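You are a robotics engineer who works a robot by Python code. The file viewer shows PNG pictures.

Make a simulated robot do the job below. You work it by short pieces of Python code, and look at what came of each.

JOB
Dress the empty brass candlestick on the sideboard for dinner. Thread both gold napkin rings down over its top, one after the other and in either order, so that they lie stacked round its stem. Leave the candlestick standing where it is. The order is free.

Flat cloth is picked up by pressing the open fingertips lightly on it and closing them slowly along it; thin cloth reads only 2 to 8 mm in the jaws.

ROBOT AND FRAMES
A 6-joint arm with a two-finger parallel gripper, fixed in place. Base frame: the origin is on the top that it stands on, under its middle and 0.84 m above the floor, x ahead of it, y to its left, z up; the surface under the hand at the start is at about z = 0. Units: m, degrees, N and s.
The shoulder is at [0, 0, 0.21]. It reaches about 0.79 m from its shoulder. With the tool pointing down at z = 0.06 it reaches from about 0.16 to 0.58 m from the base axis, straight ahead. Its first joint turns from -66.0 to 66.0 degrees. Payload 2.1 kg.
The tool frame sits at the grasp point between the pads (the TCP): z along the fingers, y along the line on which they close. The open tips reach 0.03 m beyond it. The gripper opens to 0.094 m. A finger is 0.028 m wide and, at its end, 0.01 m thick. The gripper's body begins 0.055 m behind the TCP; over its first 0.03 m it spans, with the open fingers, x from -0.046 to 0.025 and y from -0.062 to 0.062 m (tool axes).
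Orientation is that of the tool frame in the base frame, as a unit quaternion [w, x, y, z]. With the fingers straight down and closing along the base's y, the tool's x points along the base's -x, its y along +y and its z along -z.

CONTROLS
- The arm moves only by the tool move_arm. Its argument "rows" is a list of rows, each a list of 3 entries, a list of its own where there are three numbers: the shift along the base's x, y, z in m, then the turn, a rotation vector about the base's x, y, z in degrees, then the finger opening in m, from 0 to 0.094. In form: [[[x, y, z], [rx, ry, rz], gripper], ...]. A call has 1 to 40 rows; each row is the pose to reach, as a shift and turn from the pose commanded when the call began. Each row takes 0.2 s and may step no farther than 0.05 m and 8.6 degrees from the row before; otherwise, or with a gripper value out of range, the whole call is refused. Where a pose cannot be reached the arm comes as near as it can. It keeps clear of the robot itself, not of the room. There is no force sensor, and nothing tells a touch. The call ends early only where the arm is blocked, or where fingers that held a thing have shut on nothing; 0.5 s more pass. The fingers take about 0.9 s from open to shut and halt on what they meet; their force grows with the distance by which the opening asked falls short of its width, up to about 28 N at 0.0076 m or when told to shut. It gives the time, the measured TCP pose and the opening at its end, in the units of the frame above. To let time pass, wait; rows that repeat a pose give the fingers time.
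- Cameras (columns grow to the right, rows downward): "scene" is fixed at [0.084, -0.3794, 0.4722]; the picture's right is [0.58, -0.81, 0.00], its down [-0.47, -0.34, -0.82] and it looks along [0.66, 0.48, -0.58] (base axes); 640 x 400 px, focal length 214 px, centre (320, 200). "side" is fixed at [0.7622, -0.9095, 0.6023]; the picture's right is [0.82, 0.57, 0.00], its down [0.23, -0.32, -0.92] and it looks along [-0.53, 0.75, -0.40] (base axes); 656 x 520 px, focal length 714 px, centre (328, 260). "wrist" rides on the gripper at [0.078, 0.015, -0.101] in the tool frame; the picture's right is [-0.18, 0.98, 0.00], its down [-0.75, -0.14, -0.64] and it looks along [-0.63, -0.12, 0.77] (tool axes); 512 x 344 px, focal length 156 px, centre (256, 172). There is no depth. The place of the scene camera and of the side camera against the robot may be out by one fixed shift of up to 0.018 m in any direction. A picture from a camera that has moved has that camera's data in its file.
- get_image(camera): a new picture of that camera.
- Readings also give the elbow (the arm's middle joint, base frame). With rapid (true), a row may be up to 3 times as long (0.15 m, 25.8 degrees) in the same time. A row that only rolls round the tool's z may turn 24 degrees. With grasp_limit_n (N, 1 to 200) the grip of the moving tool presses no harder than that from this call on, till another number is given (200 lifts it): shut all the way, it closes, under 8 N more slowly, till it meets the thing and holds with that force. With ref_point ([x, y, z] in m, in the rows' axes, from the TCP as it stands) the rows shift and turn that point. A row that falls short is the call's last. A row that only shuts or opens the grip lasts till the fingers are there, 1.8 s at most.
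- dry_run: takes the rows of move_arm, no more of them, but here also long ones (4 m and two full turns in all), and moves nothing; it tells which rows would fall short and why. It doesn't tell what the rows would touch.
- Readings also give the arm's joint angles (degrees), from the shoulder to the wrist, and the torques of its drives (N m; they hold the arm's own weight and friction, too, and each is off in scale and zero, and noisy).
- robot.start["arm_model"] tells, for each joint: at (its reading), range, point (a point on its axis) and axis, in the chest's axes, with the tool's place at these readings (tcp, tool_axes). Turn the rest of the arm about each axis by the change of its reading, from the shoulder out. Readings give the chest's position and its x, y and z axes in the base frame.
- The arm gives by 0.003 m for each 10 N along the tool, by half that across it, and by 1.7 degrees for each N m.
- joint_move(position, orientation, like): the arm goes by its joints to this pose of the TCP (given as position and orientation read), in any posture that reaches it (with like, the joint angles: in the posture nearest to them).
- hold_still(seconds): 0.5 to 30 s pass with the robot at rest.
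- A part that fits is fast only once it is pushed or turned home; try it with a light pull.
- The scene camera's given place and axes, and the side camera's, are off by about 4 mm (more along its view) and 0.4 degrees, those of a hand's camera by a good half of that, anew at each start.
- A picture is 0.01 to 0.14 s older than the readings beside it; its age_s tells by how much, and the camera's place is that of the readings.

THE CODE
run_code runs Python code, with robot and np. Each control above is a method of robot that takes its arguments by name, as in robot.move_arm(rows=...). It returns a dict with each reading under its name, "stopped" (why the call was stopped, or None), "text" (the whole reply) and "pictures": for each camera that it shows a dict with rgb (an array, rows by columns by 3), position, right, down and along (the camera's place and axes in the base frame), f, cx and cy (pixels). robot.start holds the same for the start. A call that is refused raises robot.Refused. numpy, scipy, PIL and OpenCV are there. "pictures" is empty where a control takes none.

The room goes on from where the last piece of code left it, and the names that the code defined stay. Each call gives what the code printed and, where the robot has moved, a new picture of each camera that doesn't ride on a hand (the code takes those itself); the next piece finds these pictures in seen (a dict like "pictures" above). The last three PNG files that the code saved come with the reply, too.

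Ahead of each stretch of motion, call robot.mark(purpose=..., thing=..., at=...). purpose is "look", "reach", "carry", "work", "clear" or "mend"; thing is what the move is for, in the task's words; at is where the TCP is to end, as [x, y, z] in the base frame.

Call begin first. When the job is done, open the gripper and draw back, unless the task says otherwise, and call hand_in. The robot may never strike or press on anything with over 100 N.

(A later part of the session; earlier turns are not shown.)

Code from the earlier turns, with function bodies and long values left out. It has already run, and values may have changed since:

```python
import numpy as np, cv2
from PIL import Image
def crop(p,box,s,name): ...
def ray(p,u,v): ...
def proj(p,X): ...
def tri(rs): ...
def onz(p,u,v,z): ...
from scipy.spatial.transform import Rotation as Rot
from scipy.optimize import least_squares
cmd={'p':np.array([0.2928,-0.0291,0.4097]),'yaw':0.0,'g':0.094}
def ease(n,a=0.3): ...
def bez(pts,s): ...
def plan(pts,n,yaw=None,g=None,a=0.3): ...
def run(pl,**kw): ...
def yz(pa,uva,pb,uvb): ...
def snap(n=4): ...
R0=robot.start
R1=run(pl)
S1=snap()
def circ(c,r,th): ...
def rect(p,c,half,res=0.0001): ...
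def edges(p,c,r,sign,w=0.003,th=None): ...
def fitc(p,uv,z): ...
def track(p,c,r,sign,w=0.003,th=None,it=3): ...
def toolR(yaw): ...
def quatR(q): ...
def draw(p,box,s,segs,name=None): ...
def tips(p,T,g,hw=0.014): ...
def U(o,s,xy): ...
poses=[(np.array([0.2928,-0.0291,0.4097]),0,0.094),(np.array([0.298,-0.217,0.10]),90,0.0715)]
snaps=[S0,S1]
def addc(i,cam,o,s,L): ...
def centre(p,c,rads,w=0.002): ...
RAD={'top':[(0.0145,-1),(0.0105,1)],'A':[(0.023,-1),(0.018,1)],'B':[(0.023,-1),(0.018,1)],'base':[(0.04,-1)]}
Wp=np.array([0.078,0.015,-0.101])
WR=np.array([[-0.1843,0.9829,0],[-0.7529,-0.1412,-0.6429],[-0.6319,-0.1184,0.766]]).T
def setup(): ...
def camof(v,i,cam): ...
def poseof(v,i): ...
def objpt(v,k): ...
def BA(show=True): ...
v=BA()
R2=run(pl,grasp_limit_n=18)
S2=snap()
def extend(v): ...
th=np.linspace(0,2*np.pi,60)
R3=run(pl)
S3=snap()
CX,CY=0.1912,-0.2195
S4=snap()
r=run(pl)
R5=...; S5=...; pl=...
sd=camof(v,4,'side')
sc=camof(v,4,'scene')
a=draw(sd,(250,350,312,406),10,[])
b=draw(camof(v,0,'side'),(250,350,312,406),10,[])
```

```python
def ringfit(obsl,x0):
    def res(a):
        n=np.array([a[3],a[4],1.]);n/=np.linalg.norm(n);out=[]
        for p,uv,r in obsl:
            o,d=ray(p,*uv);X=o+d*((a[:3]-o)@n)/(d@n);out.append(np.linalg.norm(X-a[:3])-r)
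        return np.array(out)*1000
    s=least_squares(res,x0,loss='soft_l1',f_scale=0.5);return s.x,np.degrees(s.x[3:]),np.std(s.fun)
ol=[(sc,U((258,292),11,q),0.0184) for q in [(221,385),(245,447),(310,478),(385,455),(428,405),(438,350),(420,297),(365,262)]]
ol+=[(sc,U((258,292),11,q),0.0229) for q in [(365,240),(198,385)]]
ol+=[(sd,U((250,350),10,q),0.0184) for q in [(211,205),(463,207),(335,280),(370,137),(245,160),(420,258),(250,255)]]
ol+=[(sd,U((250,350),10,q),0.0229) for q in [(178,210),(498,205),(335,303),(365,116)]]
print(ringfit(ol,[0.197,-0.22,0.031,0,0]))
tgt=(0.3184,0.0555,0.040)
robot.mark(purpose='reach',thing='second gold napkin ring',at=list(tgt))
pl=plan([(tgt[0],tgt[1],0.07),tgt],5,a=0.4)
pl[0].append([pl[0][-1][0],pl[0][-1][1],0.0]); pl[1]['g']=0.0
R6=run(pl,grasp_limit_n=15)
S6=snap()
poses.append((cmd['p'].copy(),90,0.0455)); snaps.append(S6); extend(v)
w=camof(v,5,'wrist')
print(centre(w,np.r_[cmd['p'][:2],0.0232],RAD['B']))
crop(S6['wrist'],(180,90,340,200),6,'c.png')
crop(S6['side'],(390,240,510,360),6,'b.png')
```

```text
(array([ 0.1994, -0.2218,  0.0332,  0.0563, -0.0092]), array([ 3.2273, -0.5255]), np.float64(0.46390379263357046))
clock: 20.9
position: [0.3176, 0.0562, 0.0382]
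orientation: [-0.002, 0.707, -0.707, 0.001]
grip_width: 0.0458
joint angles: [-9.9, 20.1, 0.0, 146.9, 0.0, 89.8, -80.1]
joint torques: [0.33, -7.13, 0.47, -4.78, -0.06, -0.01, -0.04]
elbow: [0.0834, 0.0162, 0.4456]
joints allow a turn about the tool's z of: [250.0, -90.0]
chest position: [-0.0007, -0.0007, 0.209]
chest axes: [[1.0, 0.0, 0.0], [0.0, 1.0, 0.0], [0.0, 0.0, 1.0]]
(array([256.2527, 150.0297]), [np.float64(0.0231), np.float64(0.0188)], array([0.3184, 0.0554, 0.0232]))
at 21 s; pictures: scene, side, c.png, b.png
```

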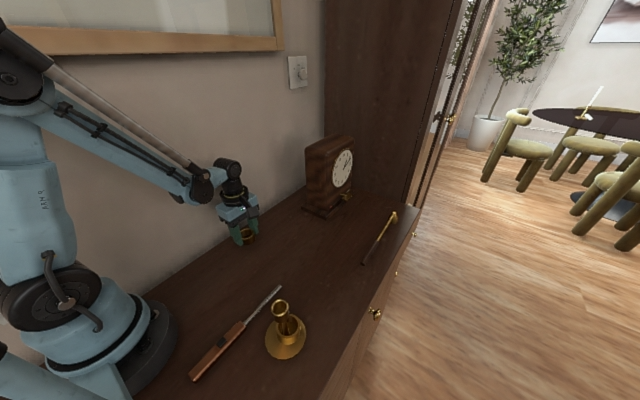

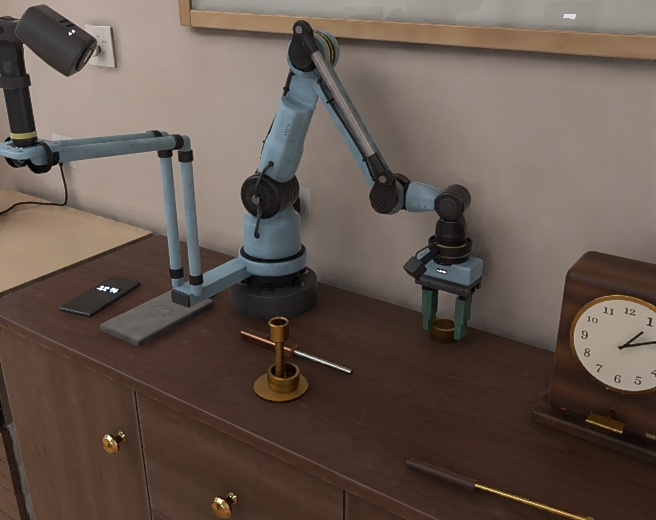

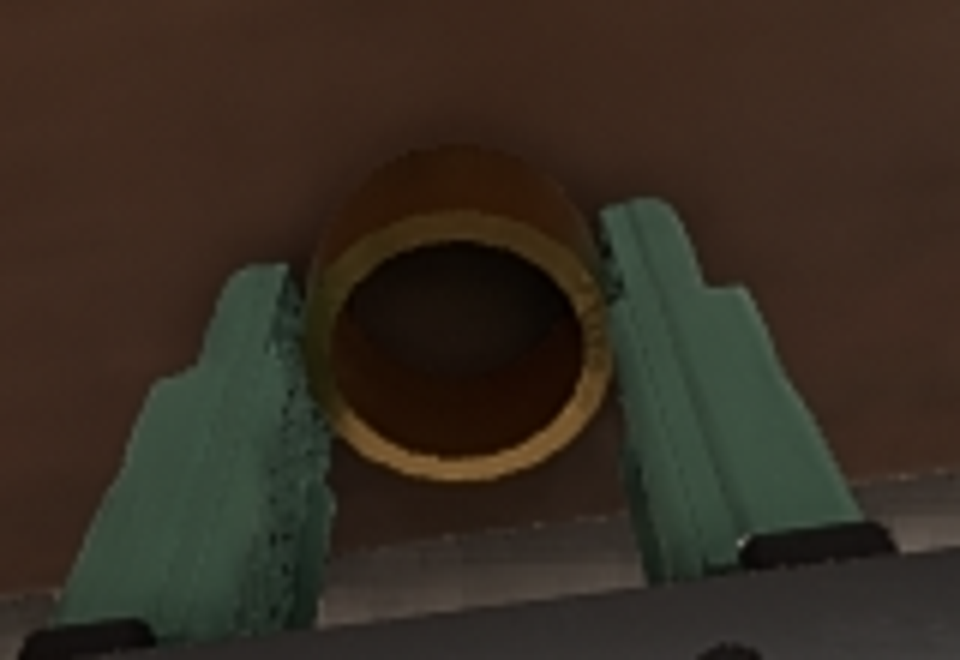

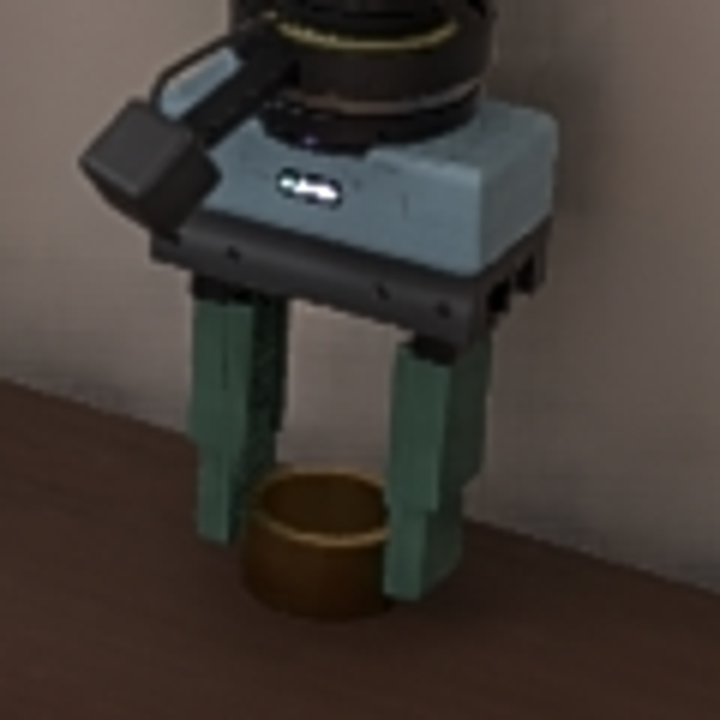

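```python
robot.mark(purpose='carry',thing='second gold napkin ring, over the candlestick top',at=[0.196,-0.221,0.0745])
pl=plan([(0.3184,0.05,0.16),(0.26,-0.08,0.20),(CX,CY,0.225),(CX,CY,0.159)],16,a=0.3)
d=pl[2]-[CX,CY,0.04+0.109]; print(d[-7:])
assert all(z>0.009 for x,y,z in d if np.hypot(x,y)<0.09)
R7=run(pl)
S7=snap()
poses.append((cmd['p'].copy(),90,0.0455)); snaps.append(S7); extend(v)
w=camof(v,6,'wrist')
ringc=cmd['p']+[0,0,0.0232-0.040]
print(centre(w,ringc,RAD['A']))
sg=[circ(ringc,0.023,th),circ(ringc-[0,0,0.0232],0.0185,th),circ(objpt(v,'top'),0.0142,th),circ([0.1994,-0.2218,0.0332],0.0229,th)]
a=draw(w,(215,85,295,185),8,sg);b=draw(w,(215,85,295,185),8,[]);Image.fromarray(np.hstack([a,b])).save('a.png')
s_=camof(v,6,'side');a=draw(s_,(245,280,315,410),8,sg);b=draw(s_,(245,280,315,410),8,[]);Image.fromarray(np.hstack([a,b])).save('b.png')
s_=camof(v,6,'scene');a=draw(s_,(245,270,315,365),9,sg);b=draw(s_,(245,270,315,365),9,[]);Image.fromarray(np.hstack([a,b])).save('c.png')
```

```text
[[0.047  0.0976 0.0439]
 [0.0319 0.0659 0.0471]
 [0.0173 0.0356 0.0448]
 [0.0062 0.0126 0.0355]
 [0.001  0.0019 0.0216]
 [0.     0.0001 0.0124]
 [0.     0.     0.01  ]]
clock: 22.8
position: [0.292, -0.0115, 0.1524]
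orientation: [0.002, 0.708, -0.706, -0.001]
grip_width: 0.0312
joint angles: [2.3, -7.6, 0.0, 115.8, 0.0, 90.2, -92.3]
joint torques: [0.86, -4.97, 0.34, -6.51, 0.01, -0.04, -0.1]
elbow: [-0.0325, 0.0003, 0.4558]
joints allow a turn about the tool's z of: [260.0, -80.0]
chest position: [-0.0007, -0.0007, 0.209]
chest axes: [[1.0, 0.0, 0.0], [0.0, 1.0, 0.0], [0.0, 0.0, 1.0]]
stopped in row 7: the held thing left the tool; the commanded pose is now the measured one
STOPPED stopped in row 7: the held thing left the tool; the commanded pose is now the measured one
(array([256.5027, 150.7966]), [np.float64(0.0228), np.float64(0.0182)], array([0.3183, 0.0562, 0.0232]))
at 24 s; pictures: scene, side, a.png, b.png, c.png
```

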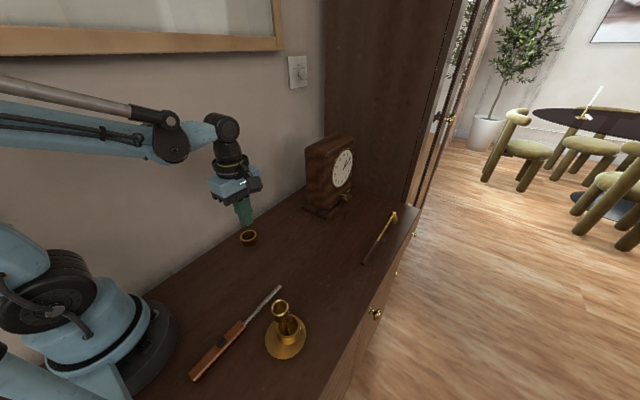

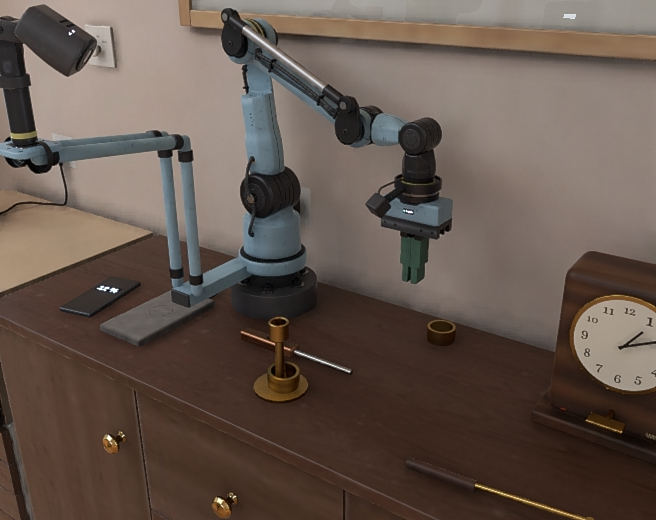

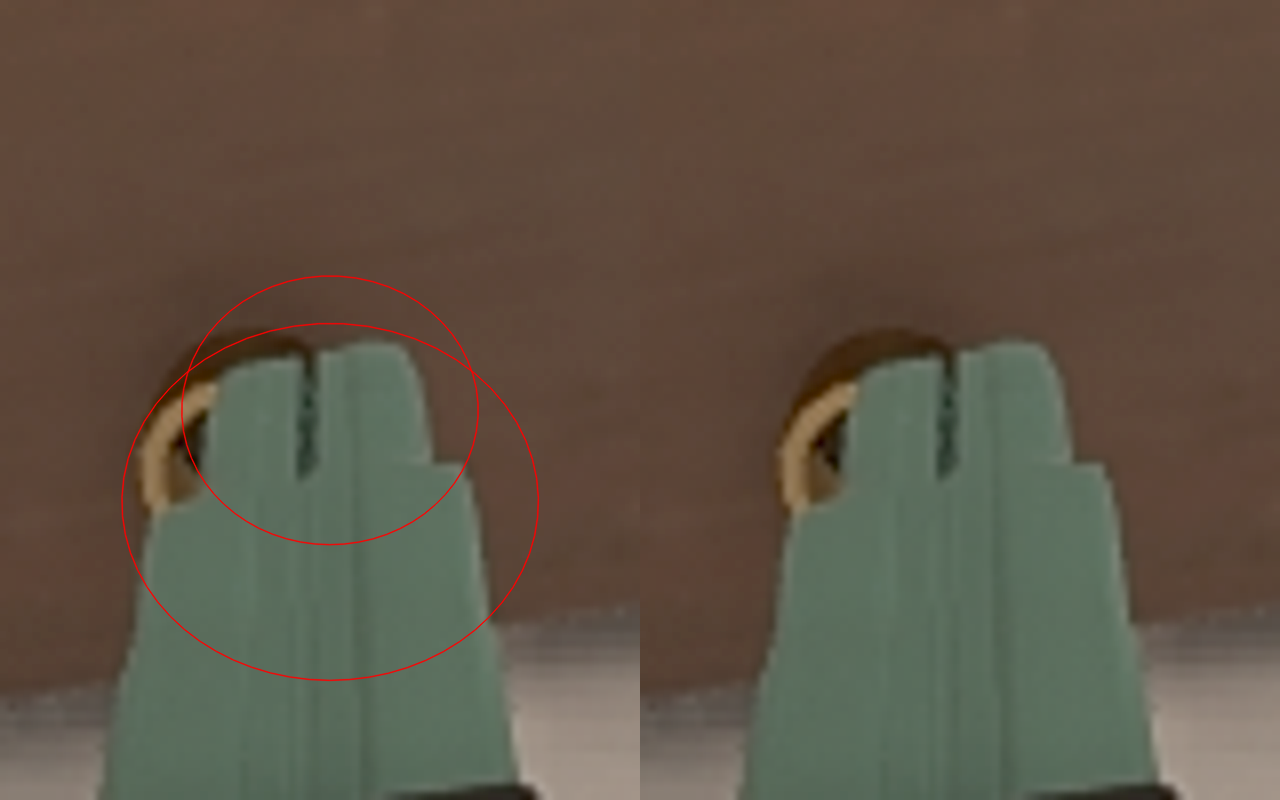

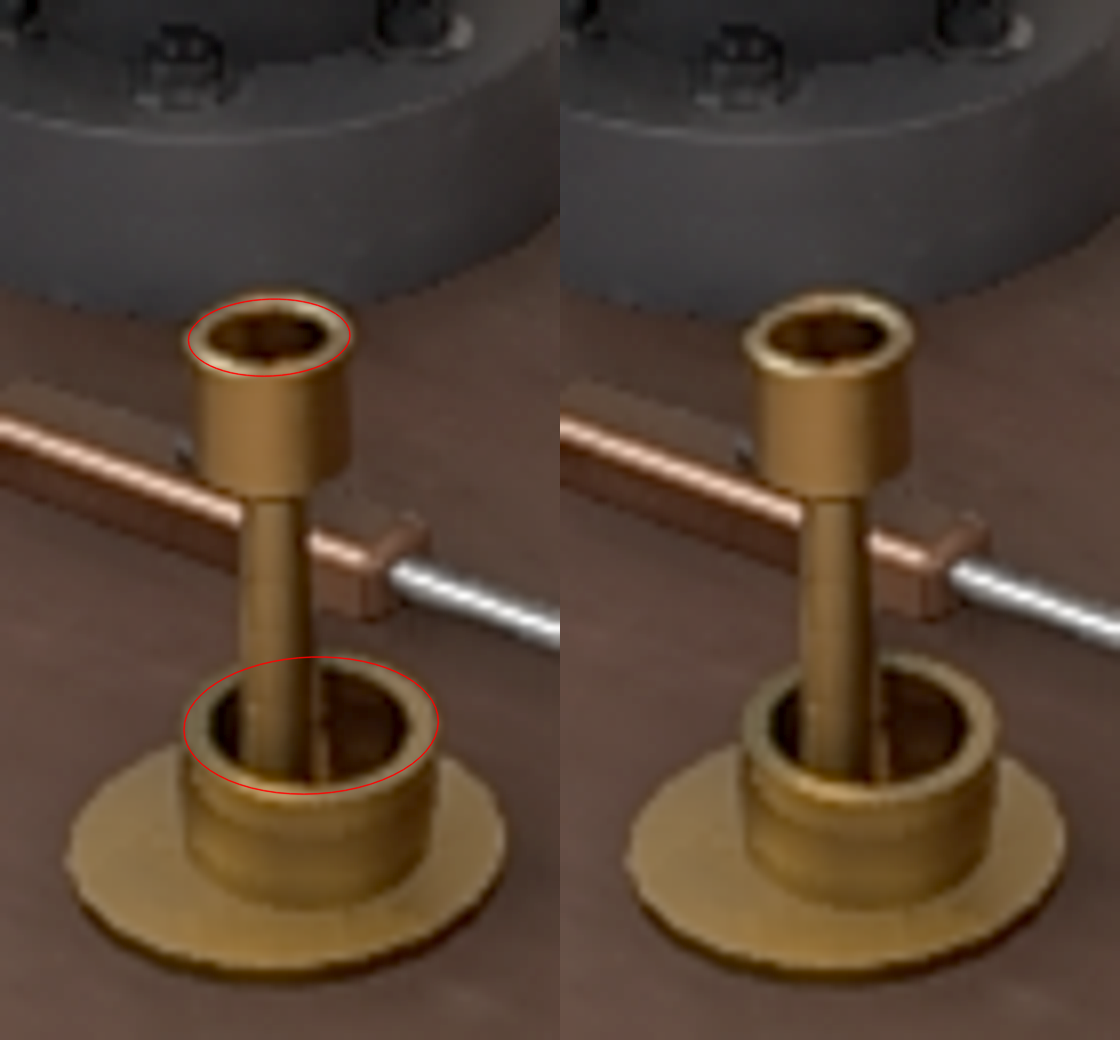

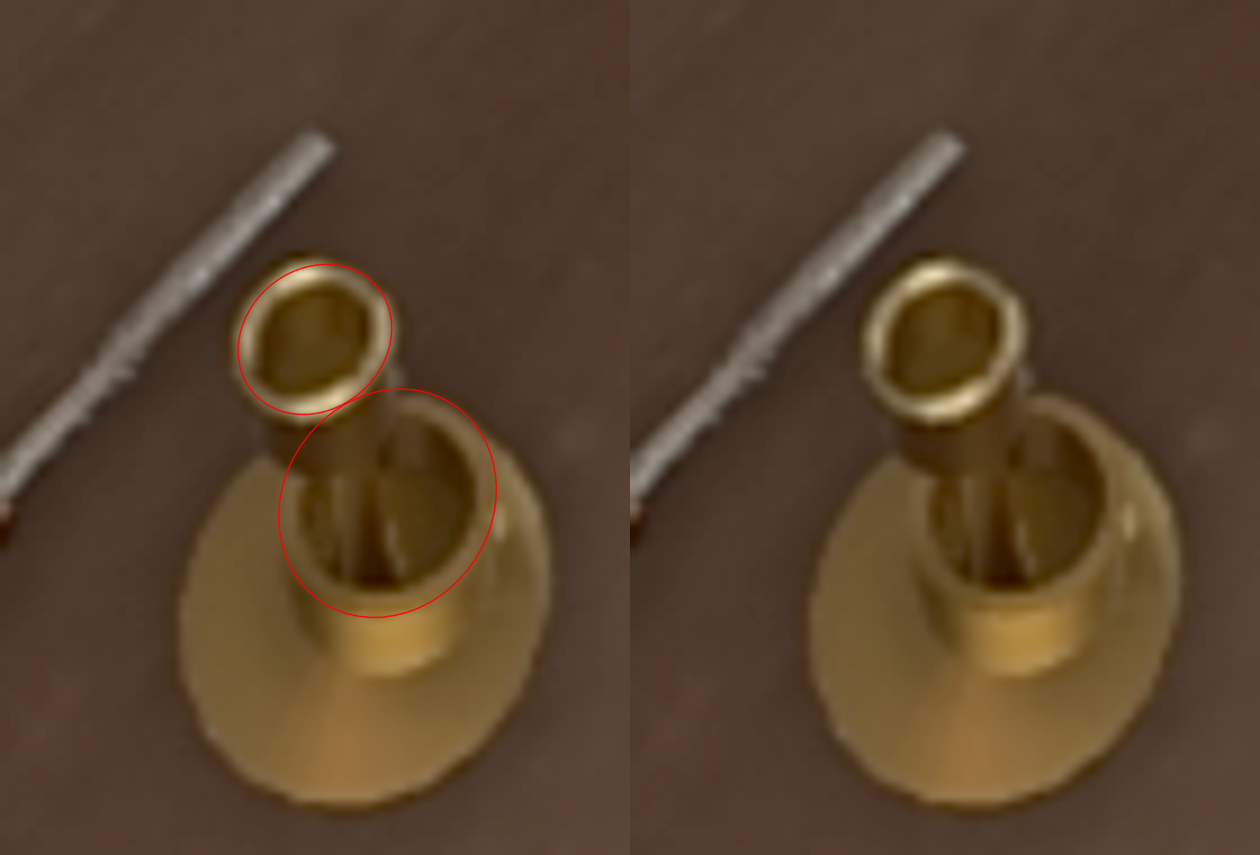

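```python
def fk(j):
    j=np.radians(j); r=0.25*np.sin(j[1])+0.25*np.sin(j[3])+0.1+0.196*np.cos(j[5]); z=0.209+0.25*np.cos(j[1])+0.25*np.cos(j[3])-0.196
    return np.array([r*np.cos(j[0]),-r*np.sin(j[0]),z])
for R,ps_ in zip([R0,R1,R2,R3,R5,R6,R7],poses): print(fk(R['joint angles']),R['position'],ps_[0])
for S in [S1,S2,S3,S5,S6,S7]:
    w_=S['wrist'];T=np.array([w_['right'],w_['down'],w_['along']]).T@WR.T
    print(w_['position']-T@Wp,Rot.from_matrix(T@toolR(90).T).as_rotvec(degrees=True))
for cam,uv in [('scene',(248,235.5)),('side',(441,327))]:
    p=camof(v,6,cam); old=centre(camof(v,0,cam),objpt(v,'B'),RAD['B'],0.003); new=centre(p,onz(p,*uv,0.0232),RAD['B'],0.003)
    print(cam,old[1:],new[1:],new[2]-old[2]+[0.3184,0.0554,0])
a=draw(S7['side'],(380,220,480,360),6,[]);b=draw(S7['scene'],(215,175,285,259),10,[]);Image.fromarray(np.hstack([a,b])).save('a.png')
```

```text
[ 0.2926 -0.0287  0.4098] [0.2928, -0.0291, 0.4097] [ 0.2928 -0.0291  0.4097]
[ 0.2969 -0.2165  0.1003] [0.2981, -0.2147, 0.1009] [ 0.298 -0.217  0.1  ]
[ 0.3032 -0.2187  0.0405] [0.3031, -0.2183, 0.0415] [ 0.3026 -0.2196  0.042 ]
[ 0.1893 -0.2201  0.1617] [0.1886, -0.22, 0.1622] [ 0.1905 -0.2198  0.161 ]
[0.3191 0.0528 0.0893] [0.3181, 0.0534, 0.0908] [0.319  0.0535 0.09  ]
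[0.3183 0.0556 0.0383] [0.3176, 0.0562, 0.0382] [0.3184 0.0555 0.04  ]
[ 0.2911 -0.0117  0.152 ] [0.292, -0.0115, 0.1524] [0.3184 0.0555 0.04  ]
[ 0.2955 -0.2162  0.1016] [-0.0207 -0.1864  0.1037]
[ 0.3023 -0.2165  0.0419] [-0.0024 -0.1345  0.0307]
[ 0.1882 -0.2183  0.1626] [-0.1061 -0.1045  0.0389]
[0.3178 0.0538 0.0905] [-0.094  -0.1289 -0.0024]
[0.3177 0.0571 0.0394] [-0.0585 -0.1903  0.0242]
[ 0.2899 -0.0101  0.1525] [-0.0755  0.2303 -0.0178]
scene ([np.float64(0.0235), np.float64(0.0175)], array([0.3185, 0.0535, 0.0232])) ([np.float64(0.0234), np.float64(0.0177)], array([0.318 , 0.0432, 0.0232])) [ 0.3179  0.0451 -0.    ]
side ([np.float64(0.023), np.float64(0.0184)], array([0.3192, 0.0536, 0.0232])) ([np.float64(0.0229), np.float64(0.0185)], array([0.3186, 0.0433, 0.0232])) [ 0.3177  0.045  -0.    ]
at 24 s; pictures: a.png
```

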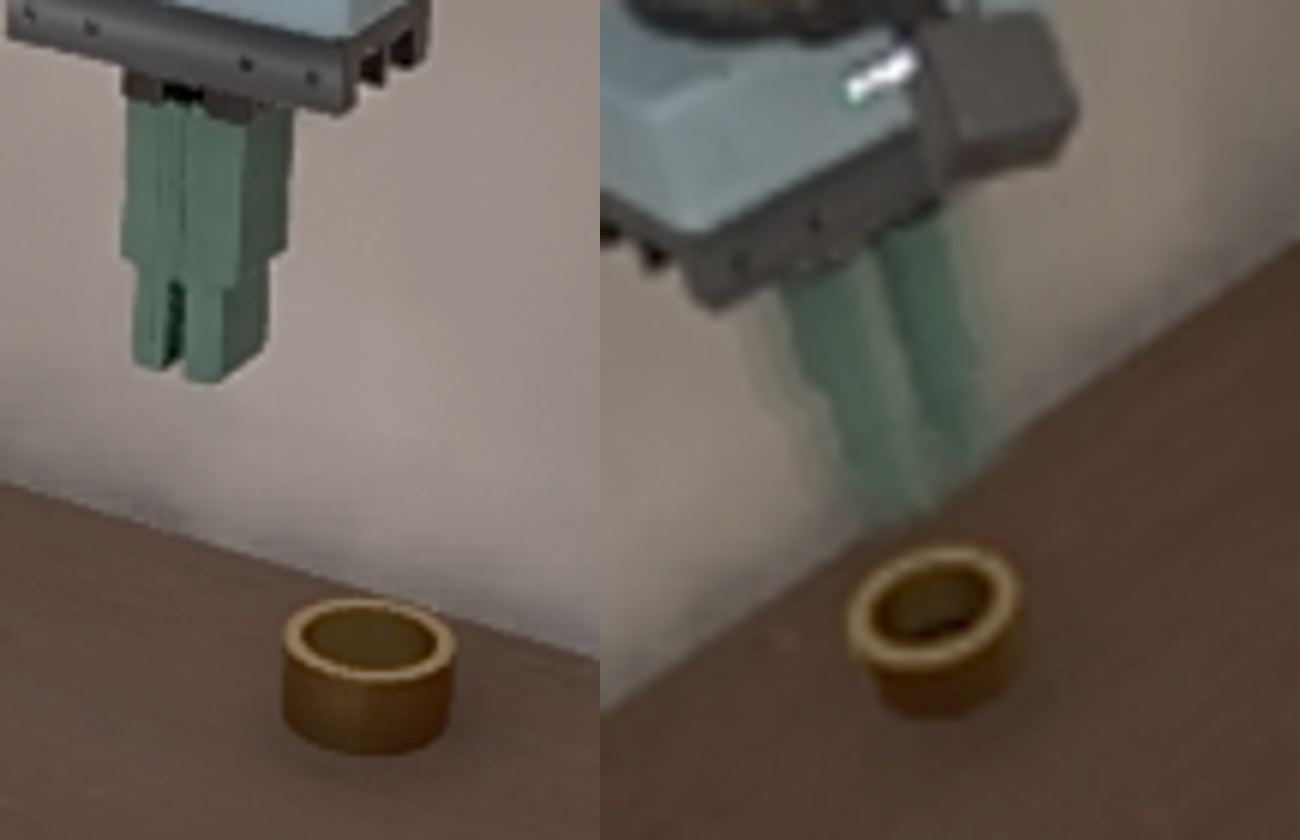

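```python
cmd.update(p=np.array([0.2912,-0.0115,0.1522]),g=0.07)
poses[6]=(cmd['p'].copy(),90,0.0)
tgt=(0.3178,0.045,0.0355)
robot.mark(purpose='mend',thing='second gold napkin ring, which slipped',at=list(tgt))
pl=plan([(tgt[0],tgt[1],0.13),(tgt[0],tgt[1],0.09),tgt],11,a=0.35)
for row,k in zip(pl[0],ease(11,0.35)): row[1]=[0.0,float(-0.25*k),0.0]
R8=run(pl,grasp_limit_n=200)
S8=snap()
poses.append((cmd['p'].copy(),90,0.07)); snaps.append(S8); extend(v)
w=camof(v,7,'wrist')
print(centre(w,np.r_[cmd['p'][:2],0.0232],RAD['B']),fk(R8['joint angles']))
crop(S8['wrist'],(180,90,340,200),6,'c.png')
crop(S8['side'],(390,240,510,360),6,'b.png')
```

```text
clock: 26.6
position: [0.3178, 0.0442, 0.0361]
orientation: [0.002, 0.708, -0.706, -0.001]
grip_width: 0.0705
joint angles: [-8.0, 21.1, 0.0, 148.0, 0.0, 90.2, -82.1]
joint torques: [-0.15, -7.0, 0.54, -4.35, -0.07, 0.0, 0.0]
elbow: [0.0888, 0.0137, 0.4432]
joints allow a turn about the tool's z of: [250.0, -90.0]
chest position: [-0.0007, -0.0007, 0.209]
chest axes: [[1.0, 0.0, 0.0], [0.0, 1.0, 0.0], [0.0, 0.0, 1.0]]
(array([257.6535, 153.0285]), [np.float64(0.023), np.float64(0.0187)], array([0.3166, 0.0453, 0.0232])) [0.3187 0.0448 0.0342]
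at 27 s; pictures: scene, side, c.png, b.png
```

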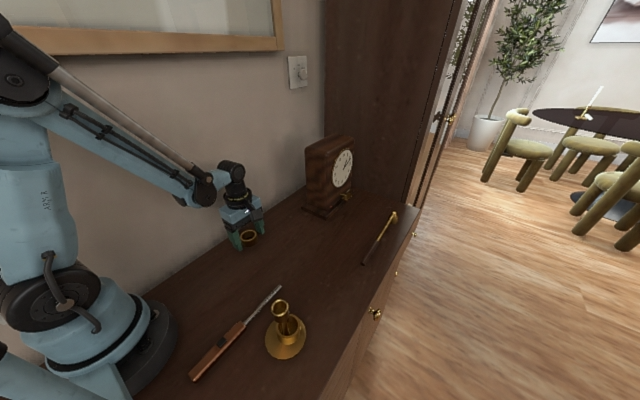

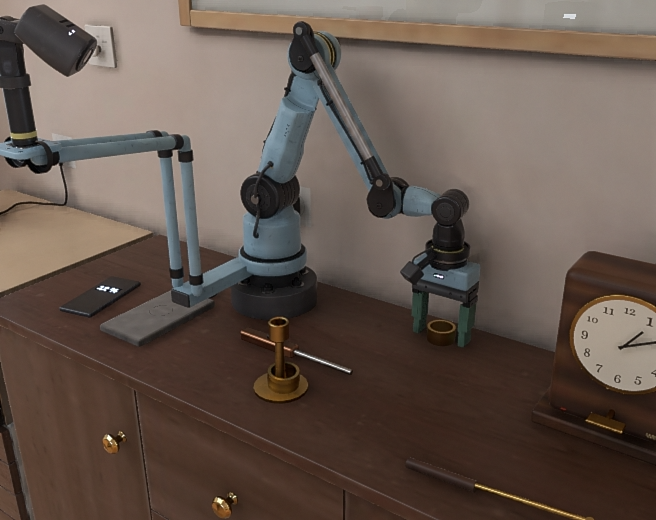

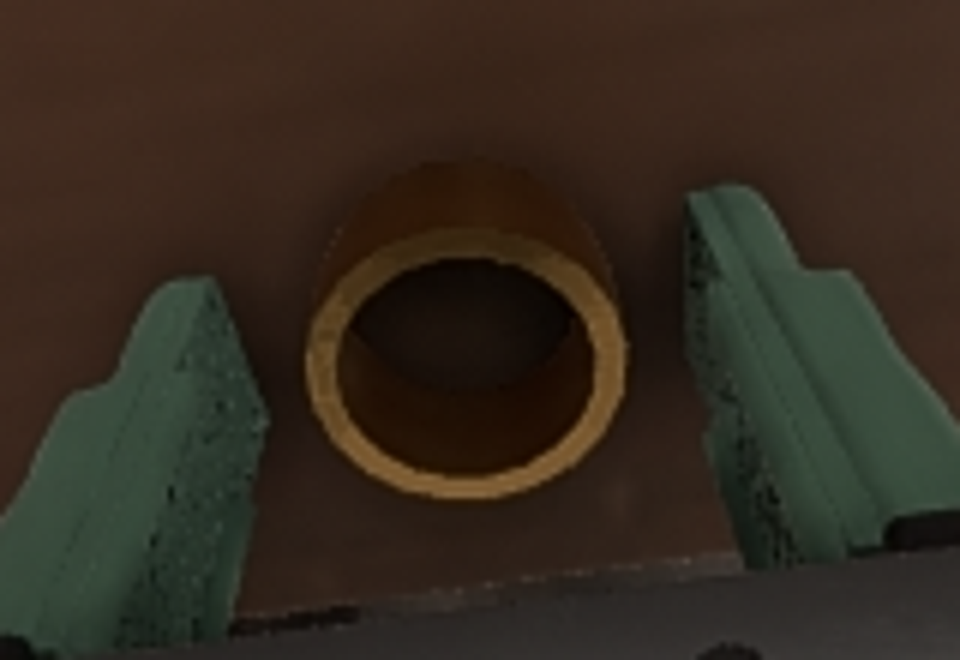

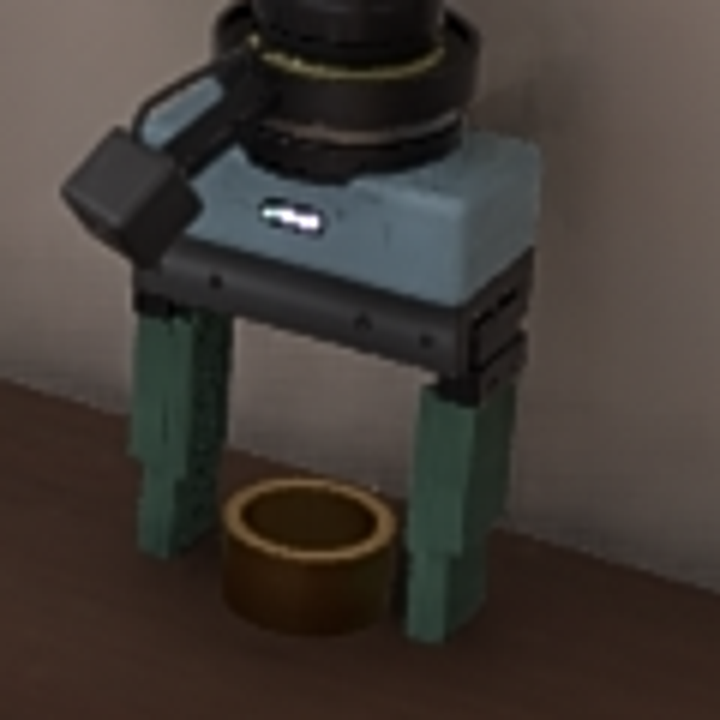

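```python
R9=robot.move_arm(rows=[[[0,0,0],[0,0,0],0.0]],grasp_limit_n=200); print(R9['text']); cmd['g']=0.0
S9=snap(3)
poses.append((cmd['p'].copy(),90,0.045)); snaps.append(S9); extend(v)
w=camof(v,8,'wrist')
print(centre(w,np.r_[cmd['p'][:2],0.0232],RAD['B']))
crop(S9['wrist'],(180,90,340,200),6,'c.png')
crop(S9['side'],(390,240,510,360),6,'b.png')
```

```text
clock: 27.8
position: [0.3174, 0.0439, 0.0366]
orientation: [0.002, 0.708, -0.706, -0.001]
grip_width: 0.0458
joint angles: [-7.9, 20.8, 0.0, 147.9, 0.0, 90.2, -82.1]
joint torques: [0.54, -7.0, 0.42, -4.77, -0.08, -0.01, -0.05]
elbow: [0.0897, 0.0142, 0.4428]
joints allow a turn about the tool's z of: [250.0, -90.0]
chest position: [-0.0007, -0.0007, 0.209]
chest axes: [[1.0, 0.0, 0.0], [0.0, 1.0, 0.0], [0.0, 0.0, 1.0]]
(array([256.5146, 153.19  ]), [np.float64(0.0229), np.float64(0.0186)], array([0.3176, 0.0453, 0.0232]))
at 28 s; pictures: scene, side, c.png, b.png
```

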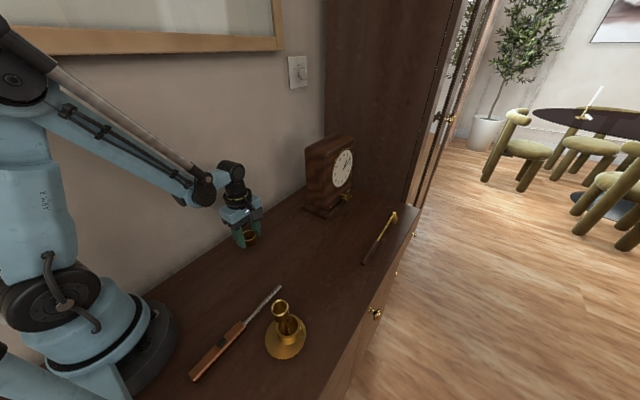

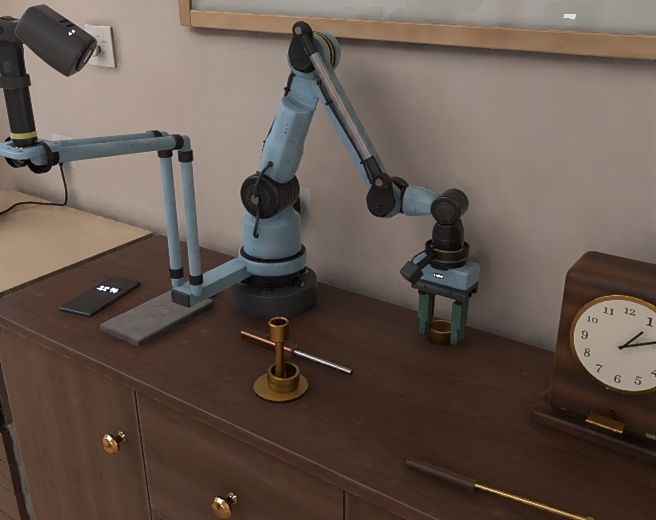

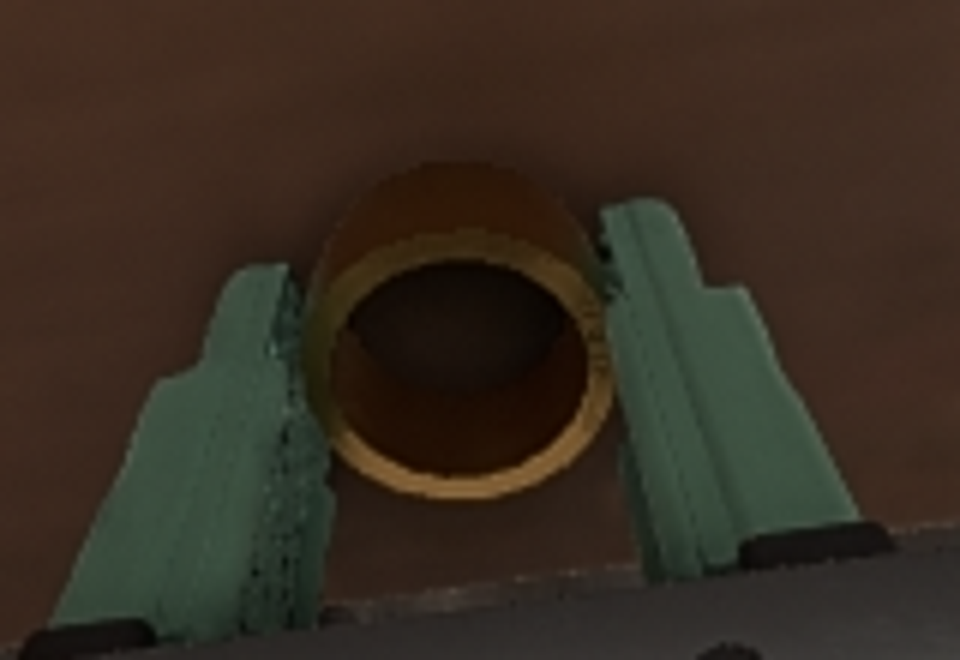

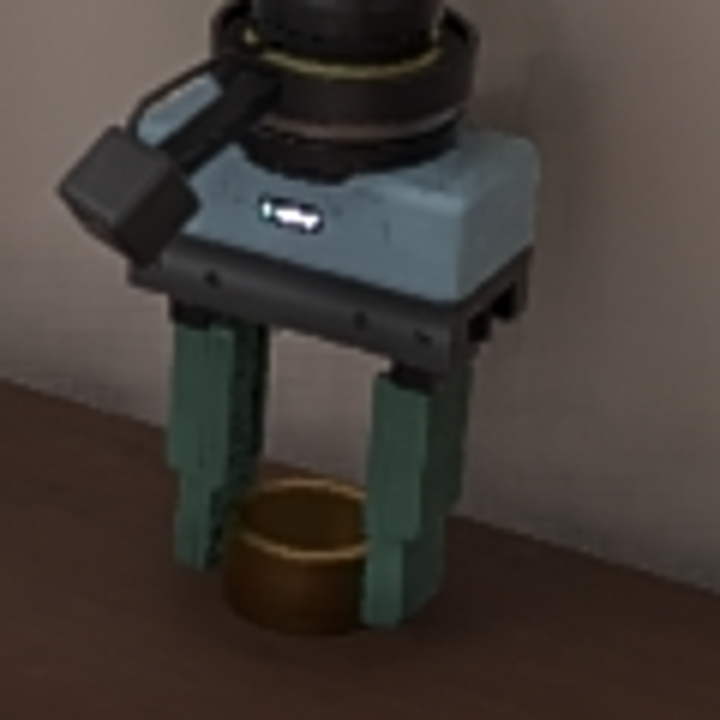

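```python
robot.mark(purpose='carry',thing='second gold napkin ring, over the candlestick top',at=[0.196,-0.221,0.070])
pl=plan([(0.3178,0.04,0.14),(0.26,-0.08,0.19),(CX,CY,0.22),(CX,CY,0.156)],20,a=0.3)
d=pl[2]-[CX,CY,0.0355+0.109]
assert all(z>0.009 for x,y,z in d if np.hypot(x,y)<0.09)
R10=run(pl)
S10=snap()
if R10['stopped'] is None:
    poses.append((cmd['p'].copy(),90,0.0455)); snaps.append(S10); extend(v); i=len(poses)-1
    w=camof(v,i,'wrist')
    ringc=cmd['p']+[0,0,0.0232-0.0355]
    print(centre(w,ringc,RAD['A']))
    sg=[circ(ringc,0.023,th),circ(ringc-[0,0,0.0232],0.0185,th),circ(objpt(v,'top'),0.0142,th),circ([0.1994,-0.2218,0.0332],0.0229,th)]
    a=draw(w,(215,85,295,185),8,sg);b=draw(w,(215,85,295,185),8,[]);Image.fromarray(np.hstack([a,b])).save('a.png')
    s_=camof(v,i,'side');a=draw(s_,(245,280,315,410),8,sg);b=draw(s_,(245,280,315,410),8,[]);Image.fromarray(np.hstack([a,b])).save('b.png')
    s_=camof(v,i,'scene');a=draw(s_,(245,270,315,365),9,sg);b=draw(s_,(245,270,315,365),9,[]);Image.fromarray(np.hstack([a,b])).save('c.png')
```

```text
clock: 32.1
position: [0.1899, -0.218, 0.1565]
orientation: [0.002, 0.708, -0.706, -0.001]
grip_width: 0.0458
joint angles: [48.8, -8.5, 0.0, 114.9, -0.2, 90.1, -138.9]
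joint torques: [-0.27, -4.56, 0.35, -6.83, -0.06, -0.02, -0.02]
elbow: [-0.0246, 0.0258, 0.457]
joints allow a turn about the tool's z of: [310.0, -30.0]
chest position: [-0.0007, -0.0007, 0.209]
chest axes: [[1.0, 0.0, 0.0], [0.0, 1.0, 0.0], [0.0, 0.0, 1.0]]
(array([256.5626, 153.1635]), [np.float64(0.0229), np.float64(0.0187)], array([ 0.191 , -0.2192,  0.1437]))
at 32 s; pictures: scene, side, a.png, b.png, c.png
```

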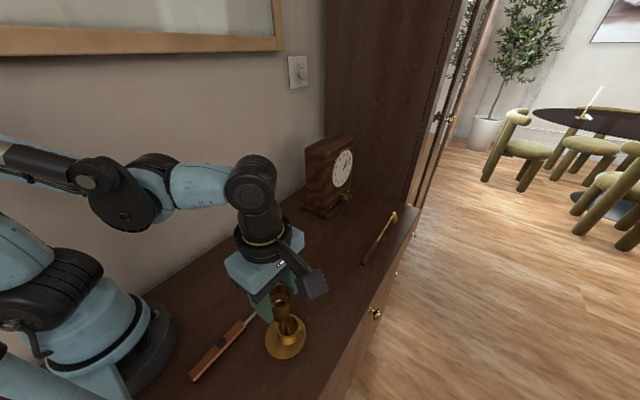

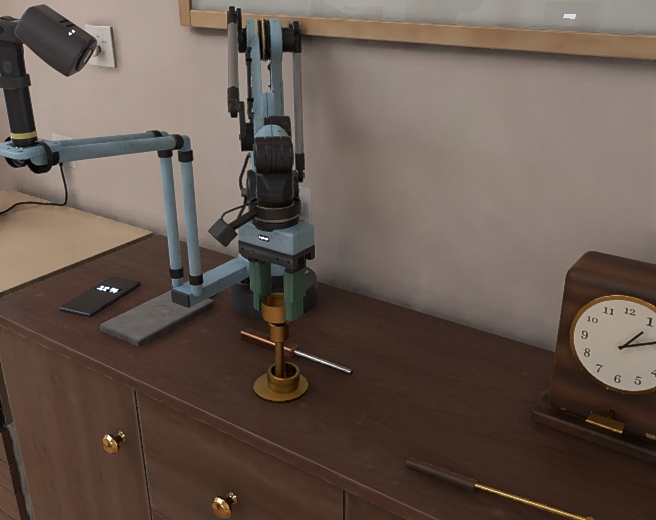

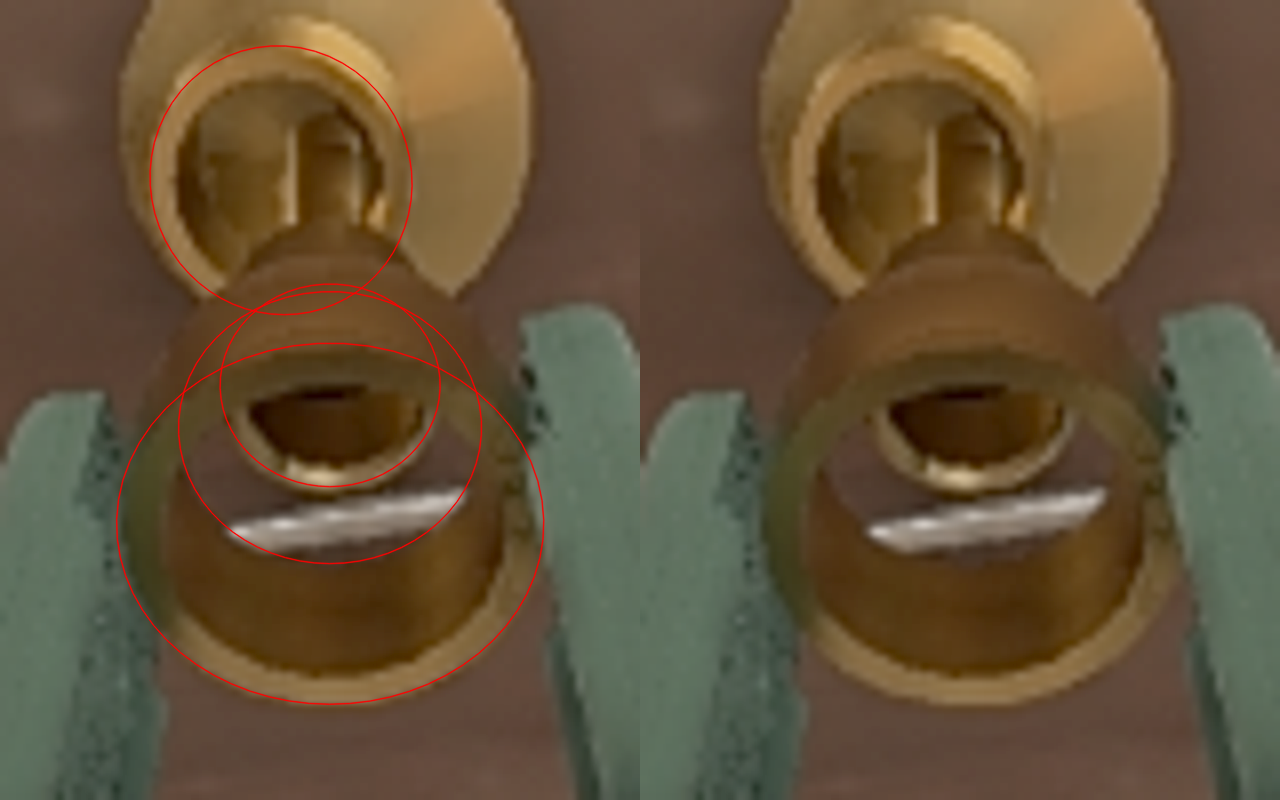

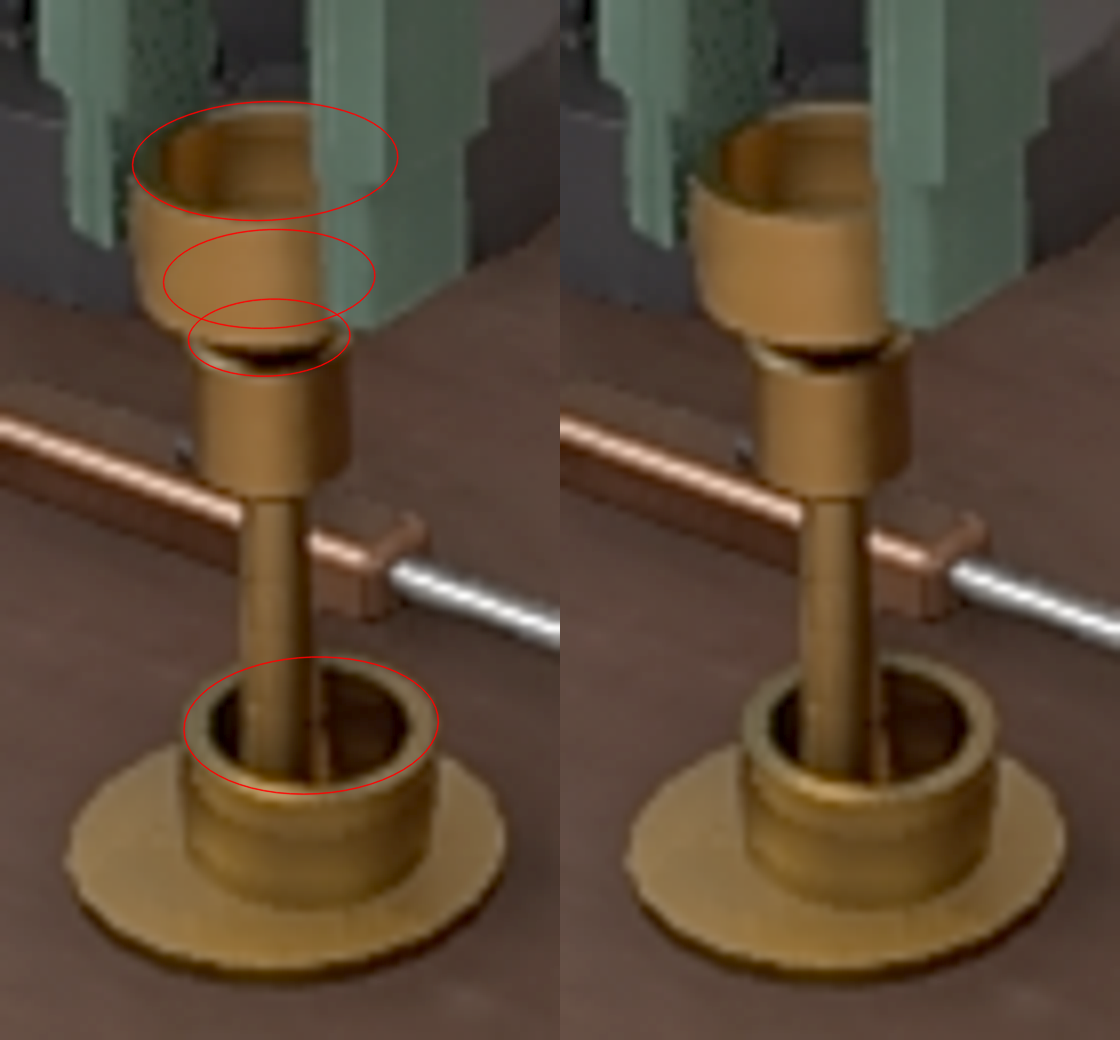

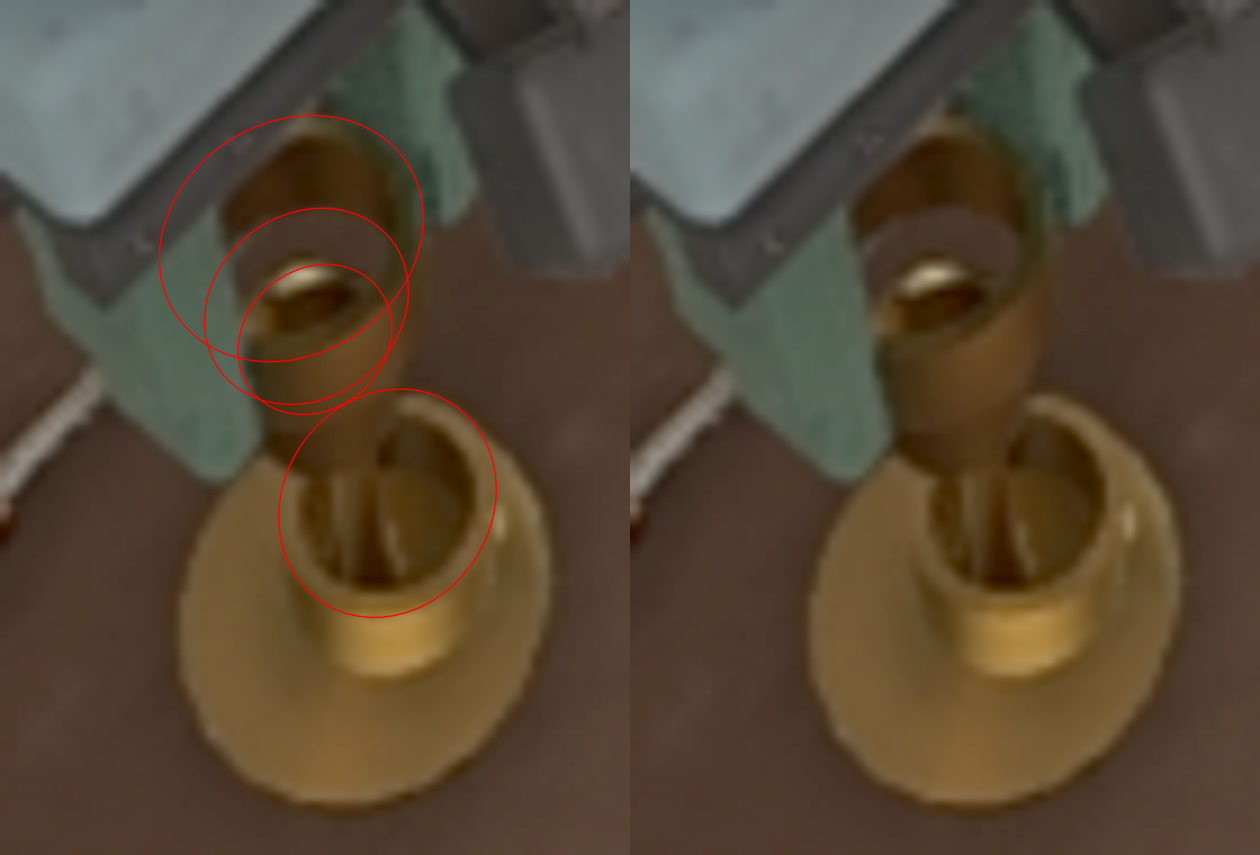

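```python
end=np.array([CX+0.005,CY-0.0015,0.0703])
robot.mark(purpose='carry',thing='second gold napkin ring, down round the stem onto the first',at=[float(x) for x in end])
zs=[0.1545,0.150,0.143,0.134,0.124,0.114,0.104,0.095,0.087,0.081,0.076,0.073,0.071,0.0703]
rows=[]
for z in zs:
    k=np.clip((0.097-z)/(0.097-0.075),0,1); k=k*k*(3-2*k)
    rows.append([[float(k*0.005),float(-k*0.0015),float(z-cmd['p'][2])],[0,0,0],0.0])
R11=run((rows,{'p':end}))
S11=snap()
crop(S11['wrist'],(170,80,350,220),6,'a.png')
crop(S11['side'],(225,280,345,420),7,'b.png')
```

```text
clock: 35.0
position: [0.1958, -0.2209, 0.0712]
orientation: [0.002, 0.708, -0.707, -0.001]
grip_width: 0.0458
joint angles: [48.4, 7.7, 0.0, 139.6, -0.2, 90.1, -138.5]
joint torques: [-0.27, -6.18, 0.5, -5.5, -0.07, 0.01, 0.0]
elbow: [0.0237, -0.0245, 0.4574]
joints allow a turn about the tool's z of: [310.0, -30.0]
chest position: [-0.0007, -0.0007, 0.209]
chest axes: [[1.0, 0.0, 0.0], [0.0, 1.0, 0.0], [0.0, 0.0, 1.0]]
at 35 s; pictures: scene, side, a.png, b.png
```

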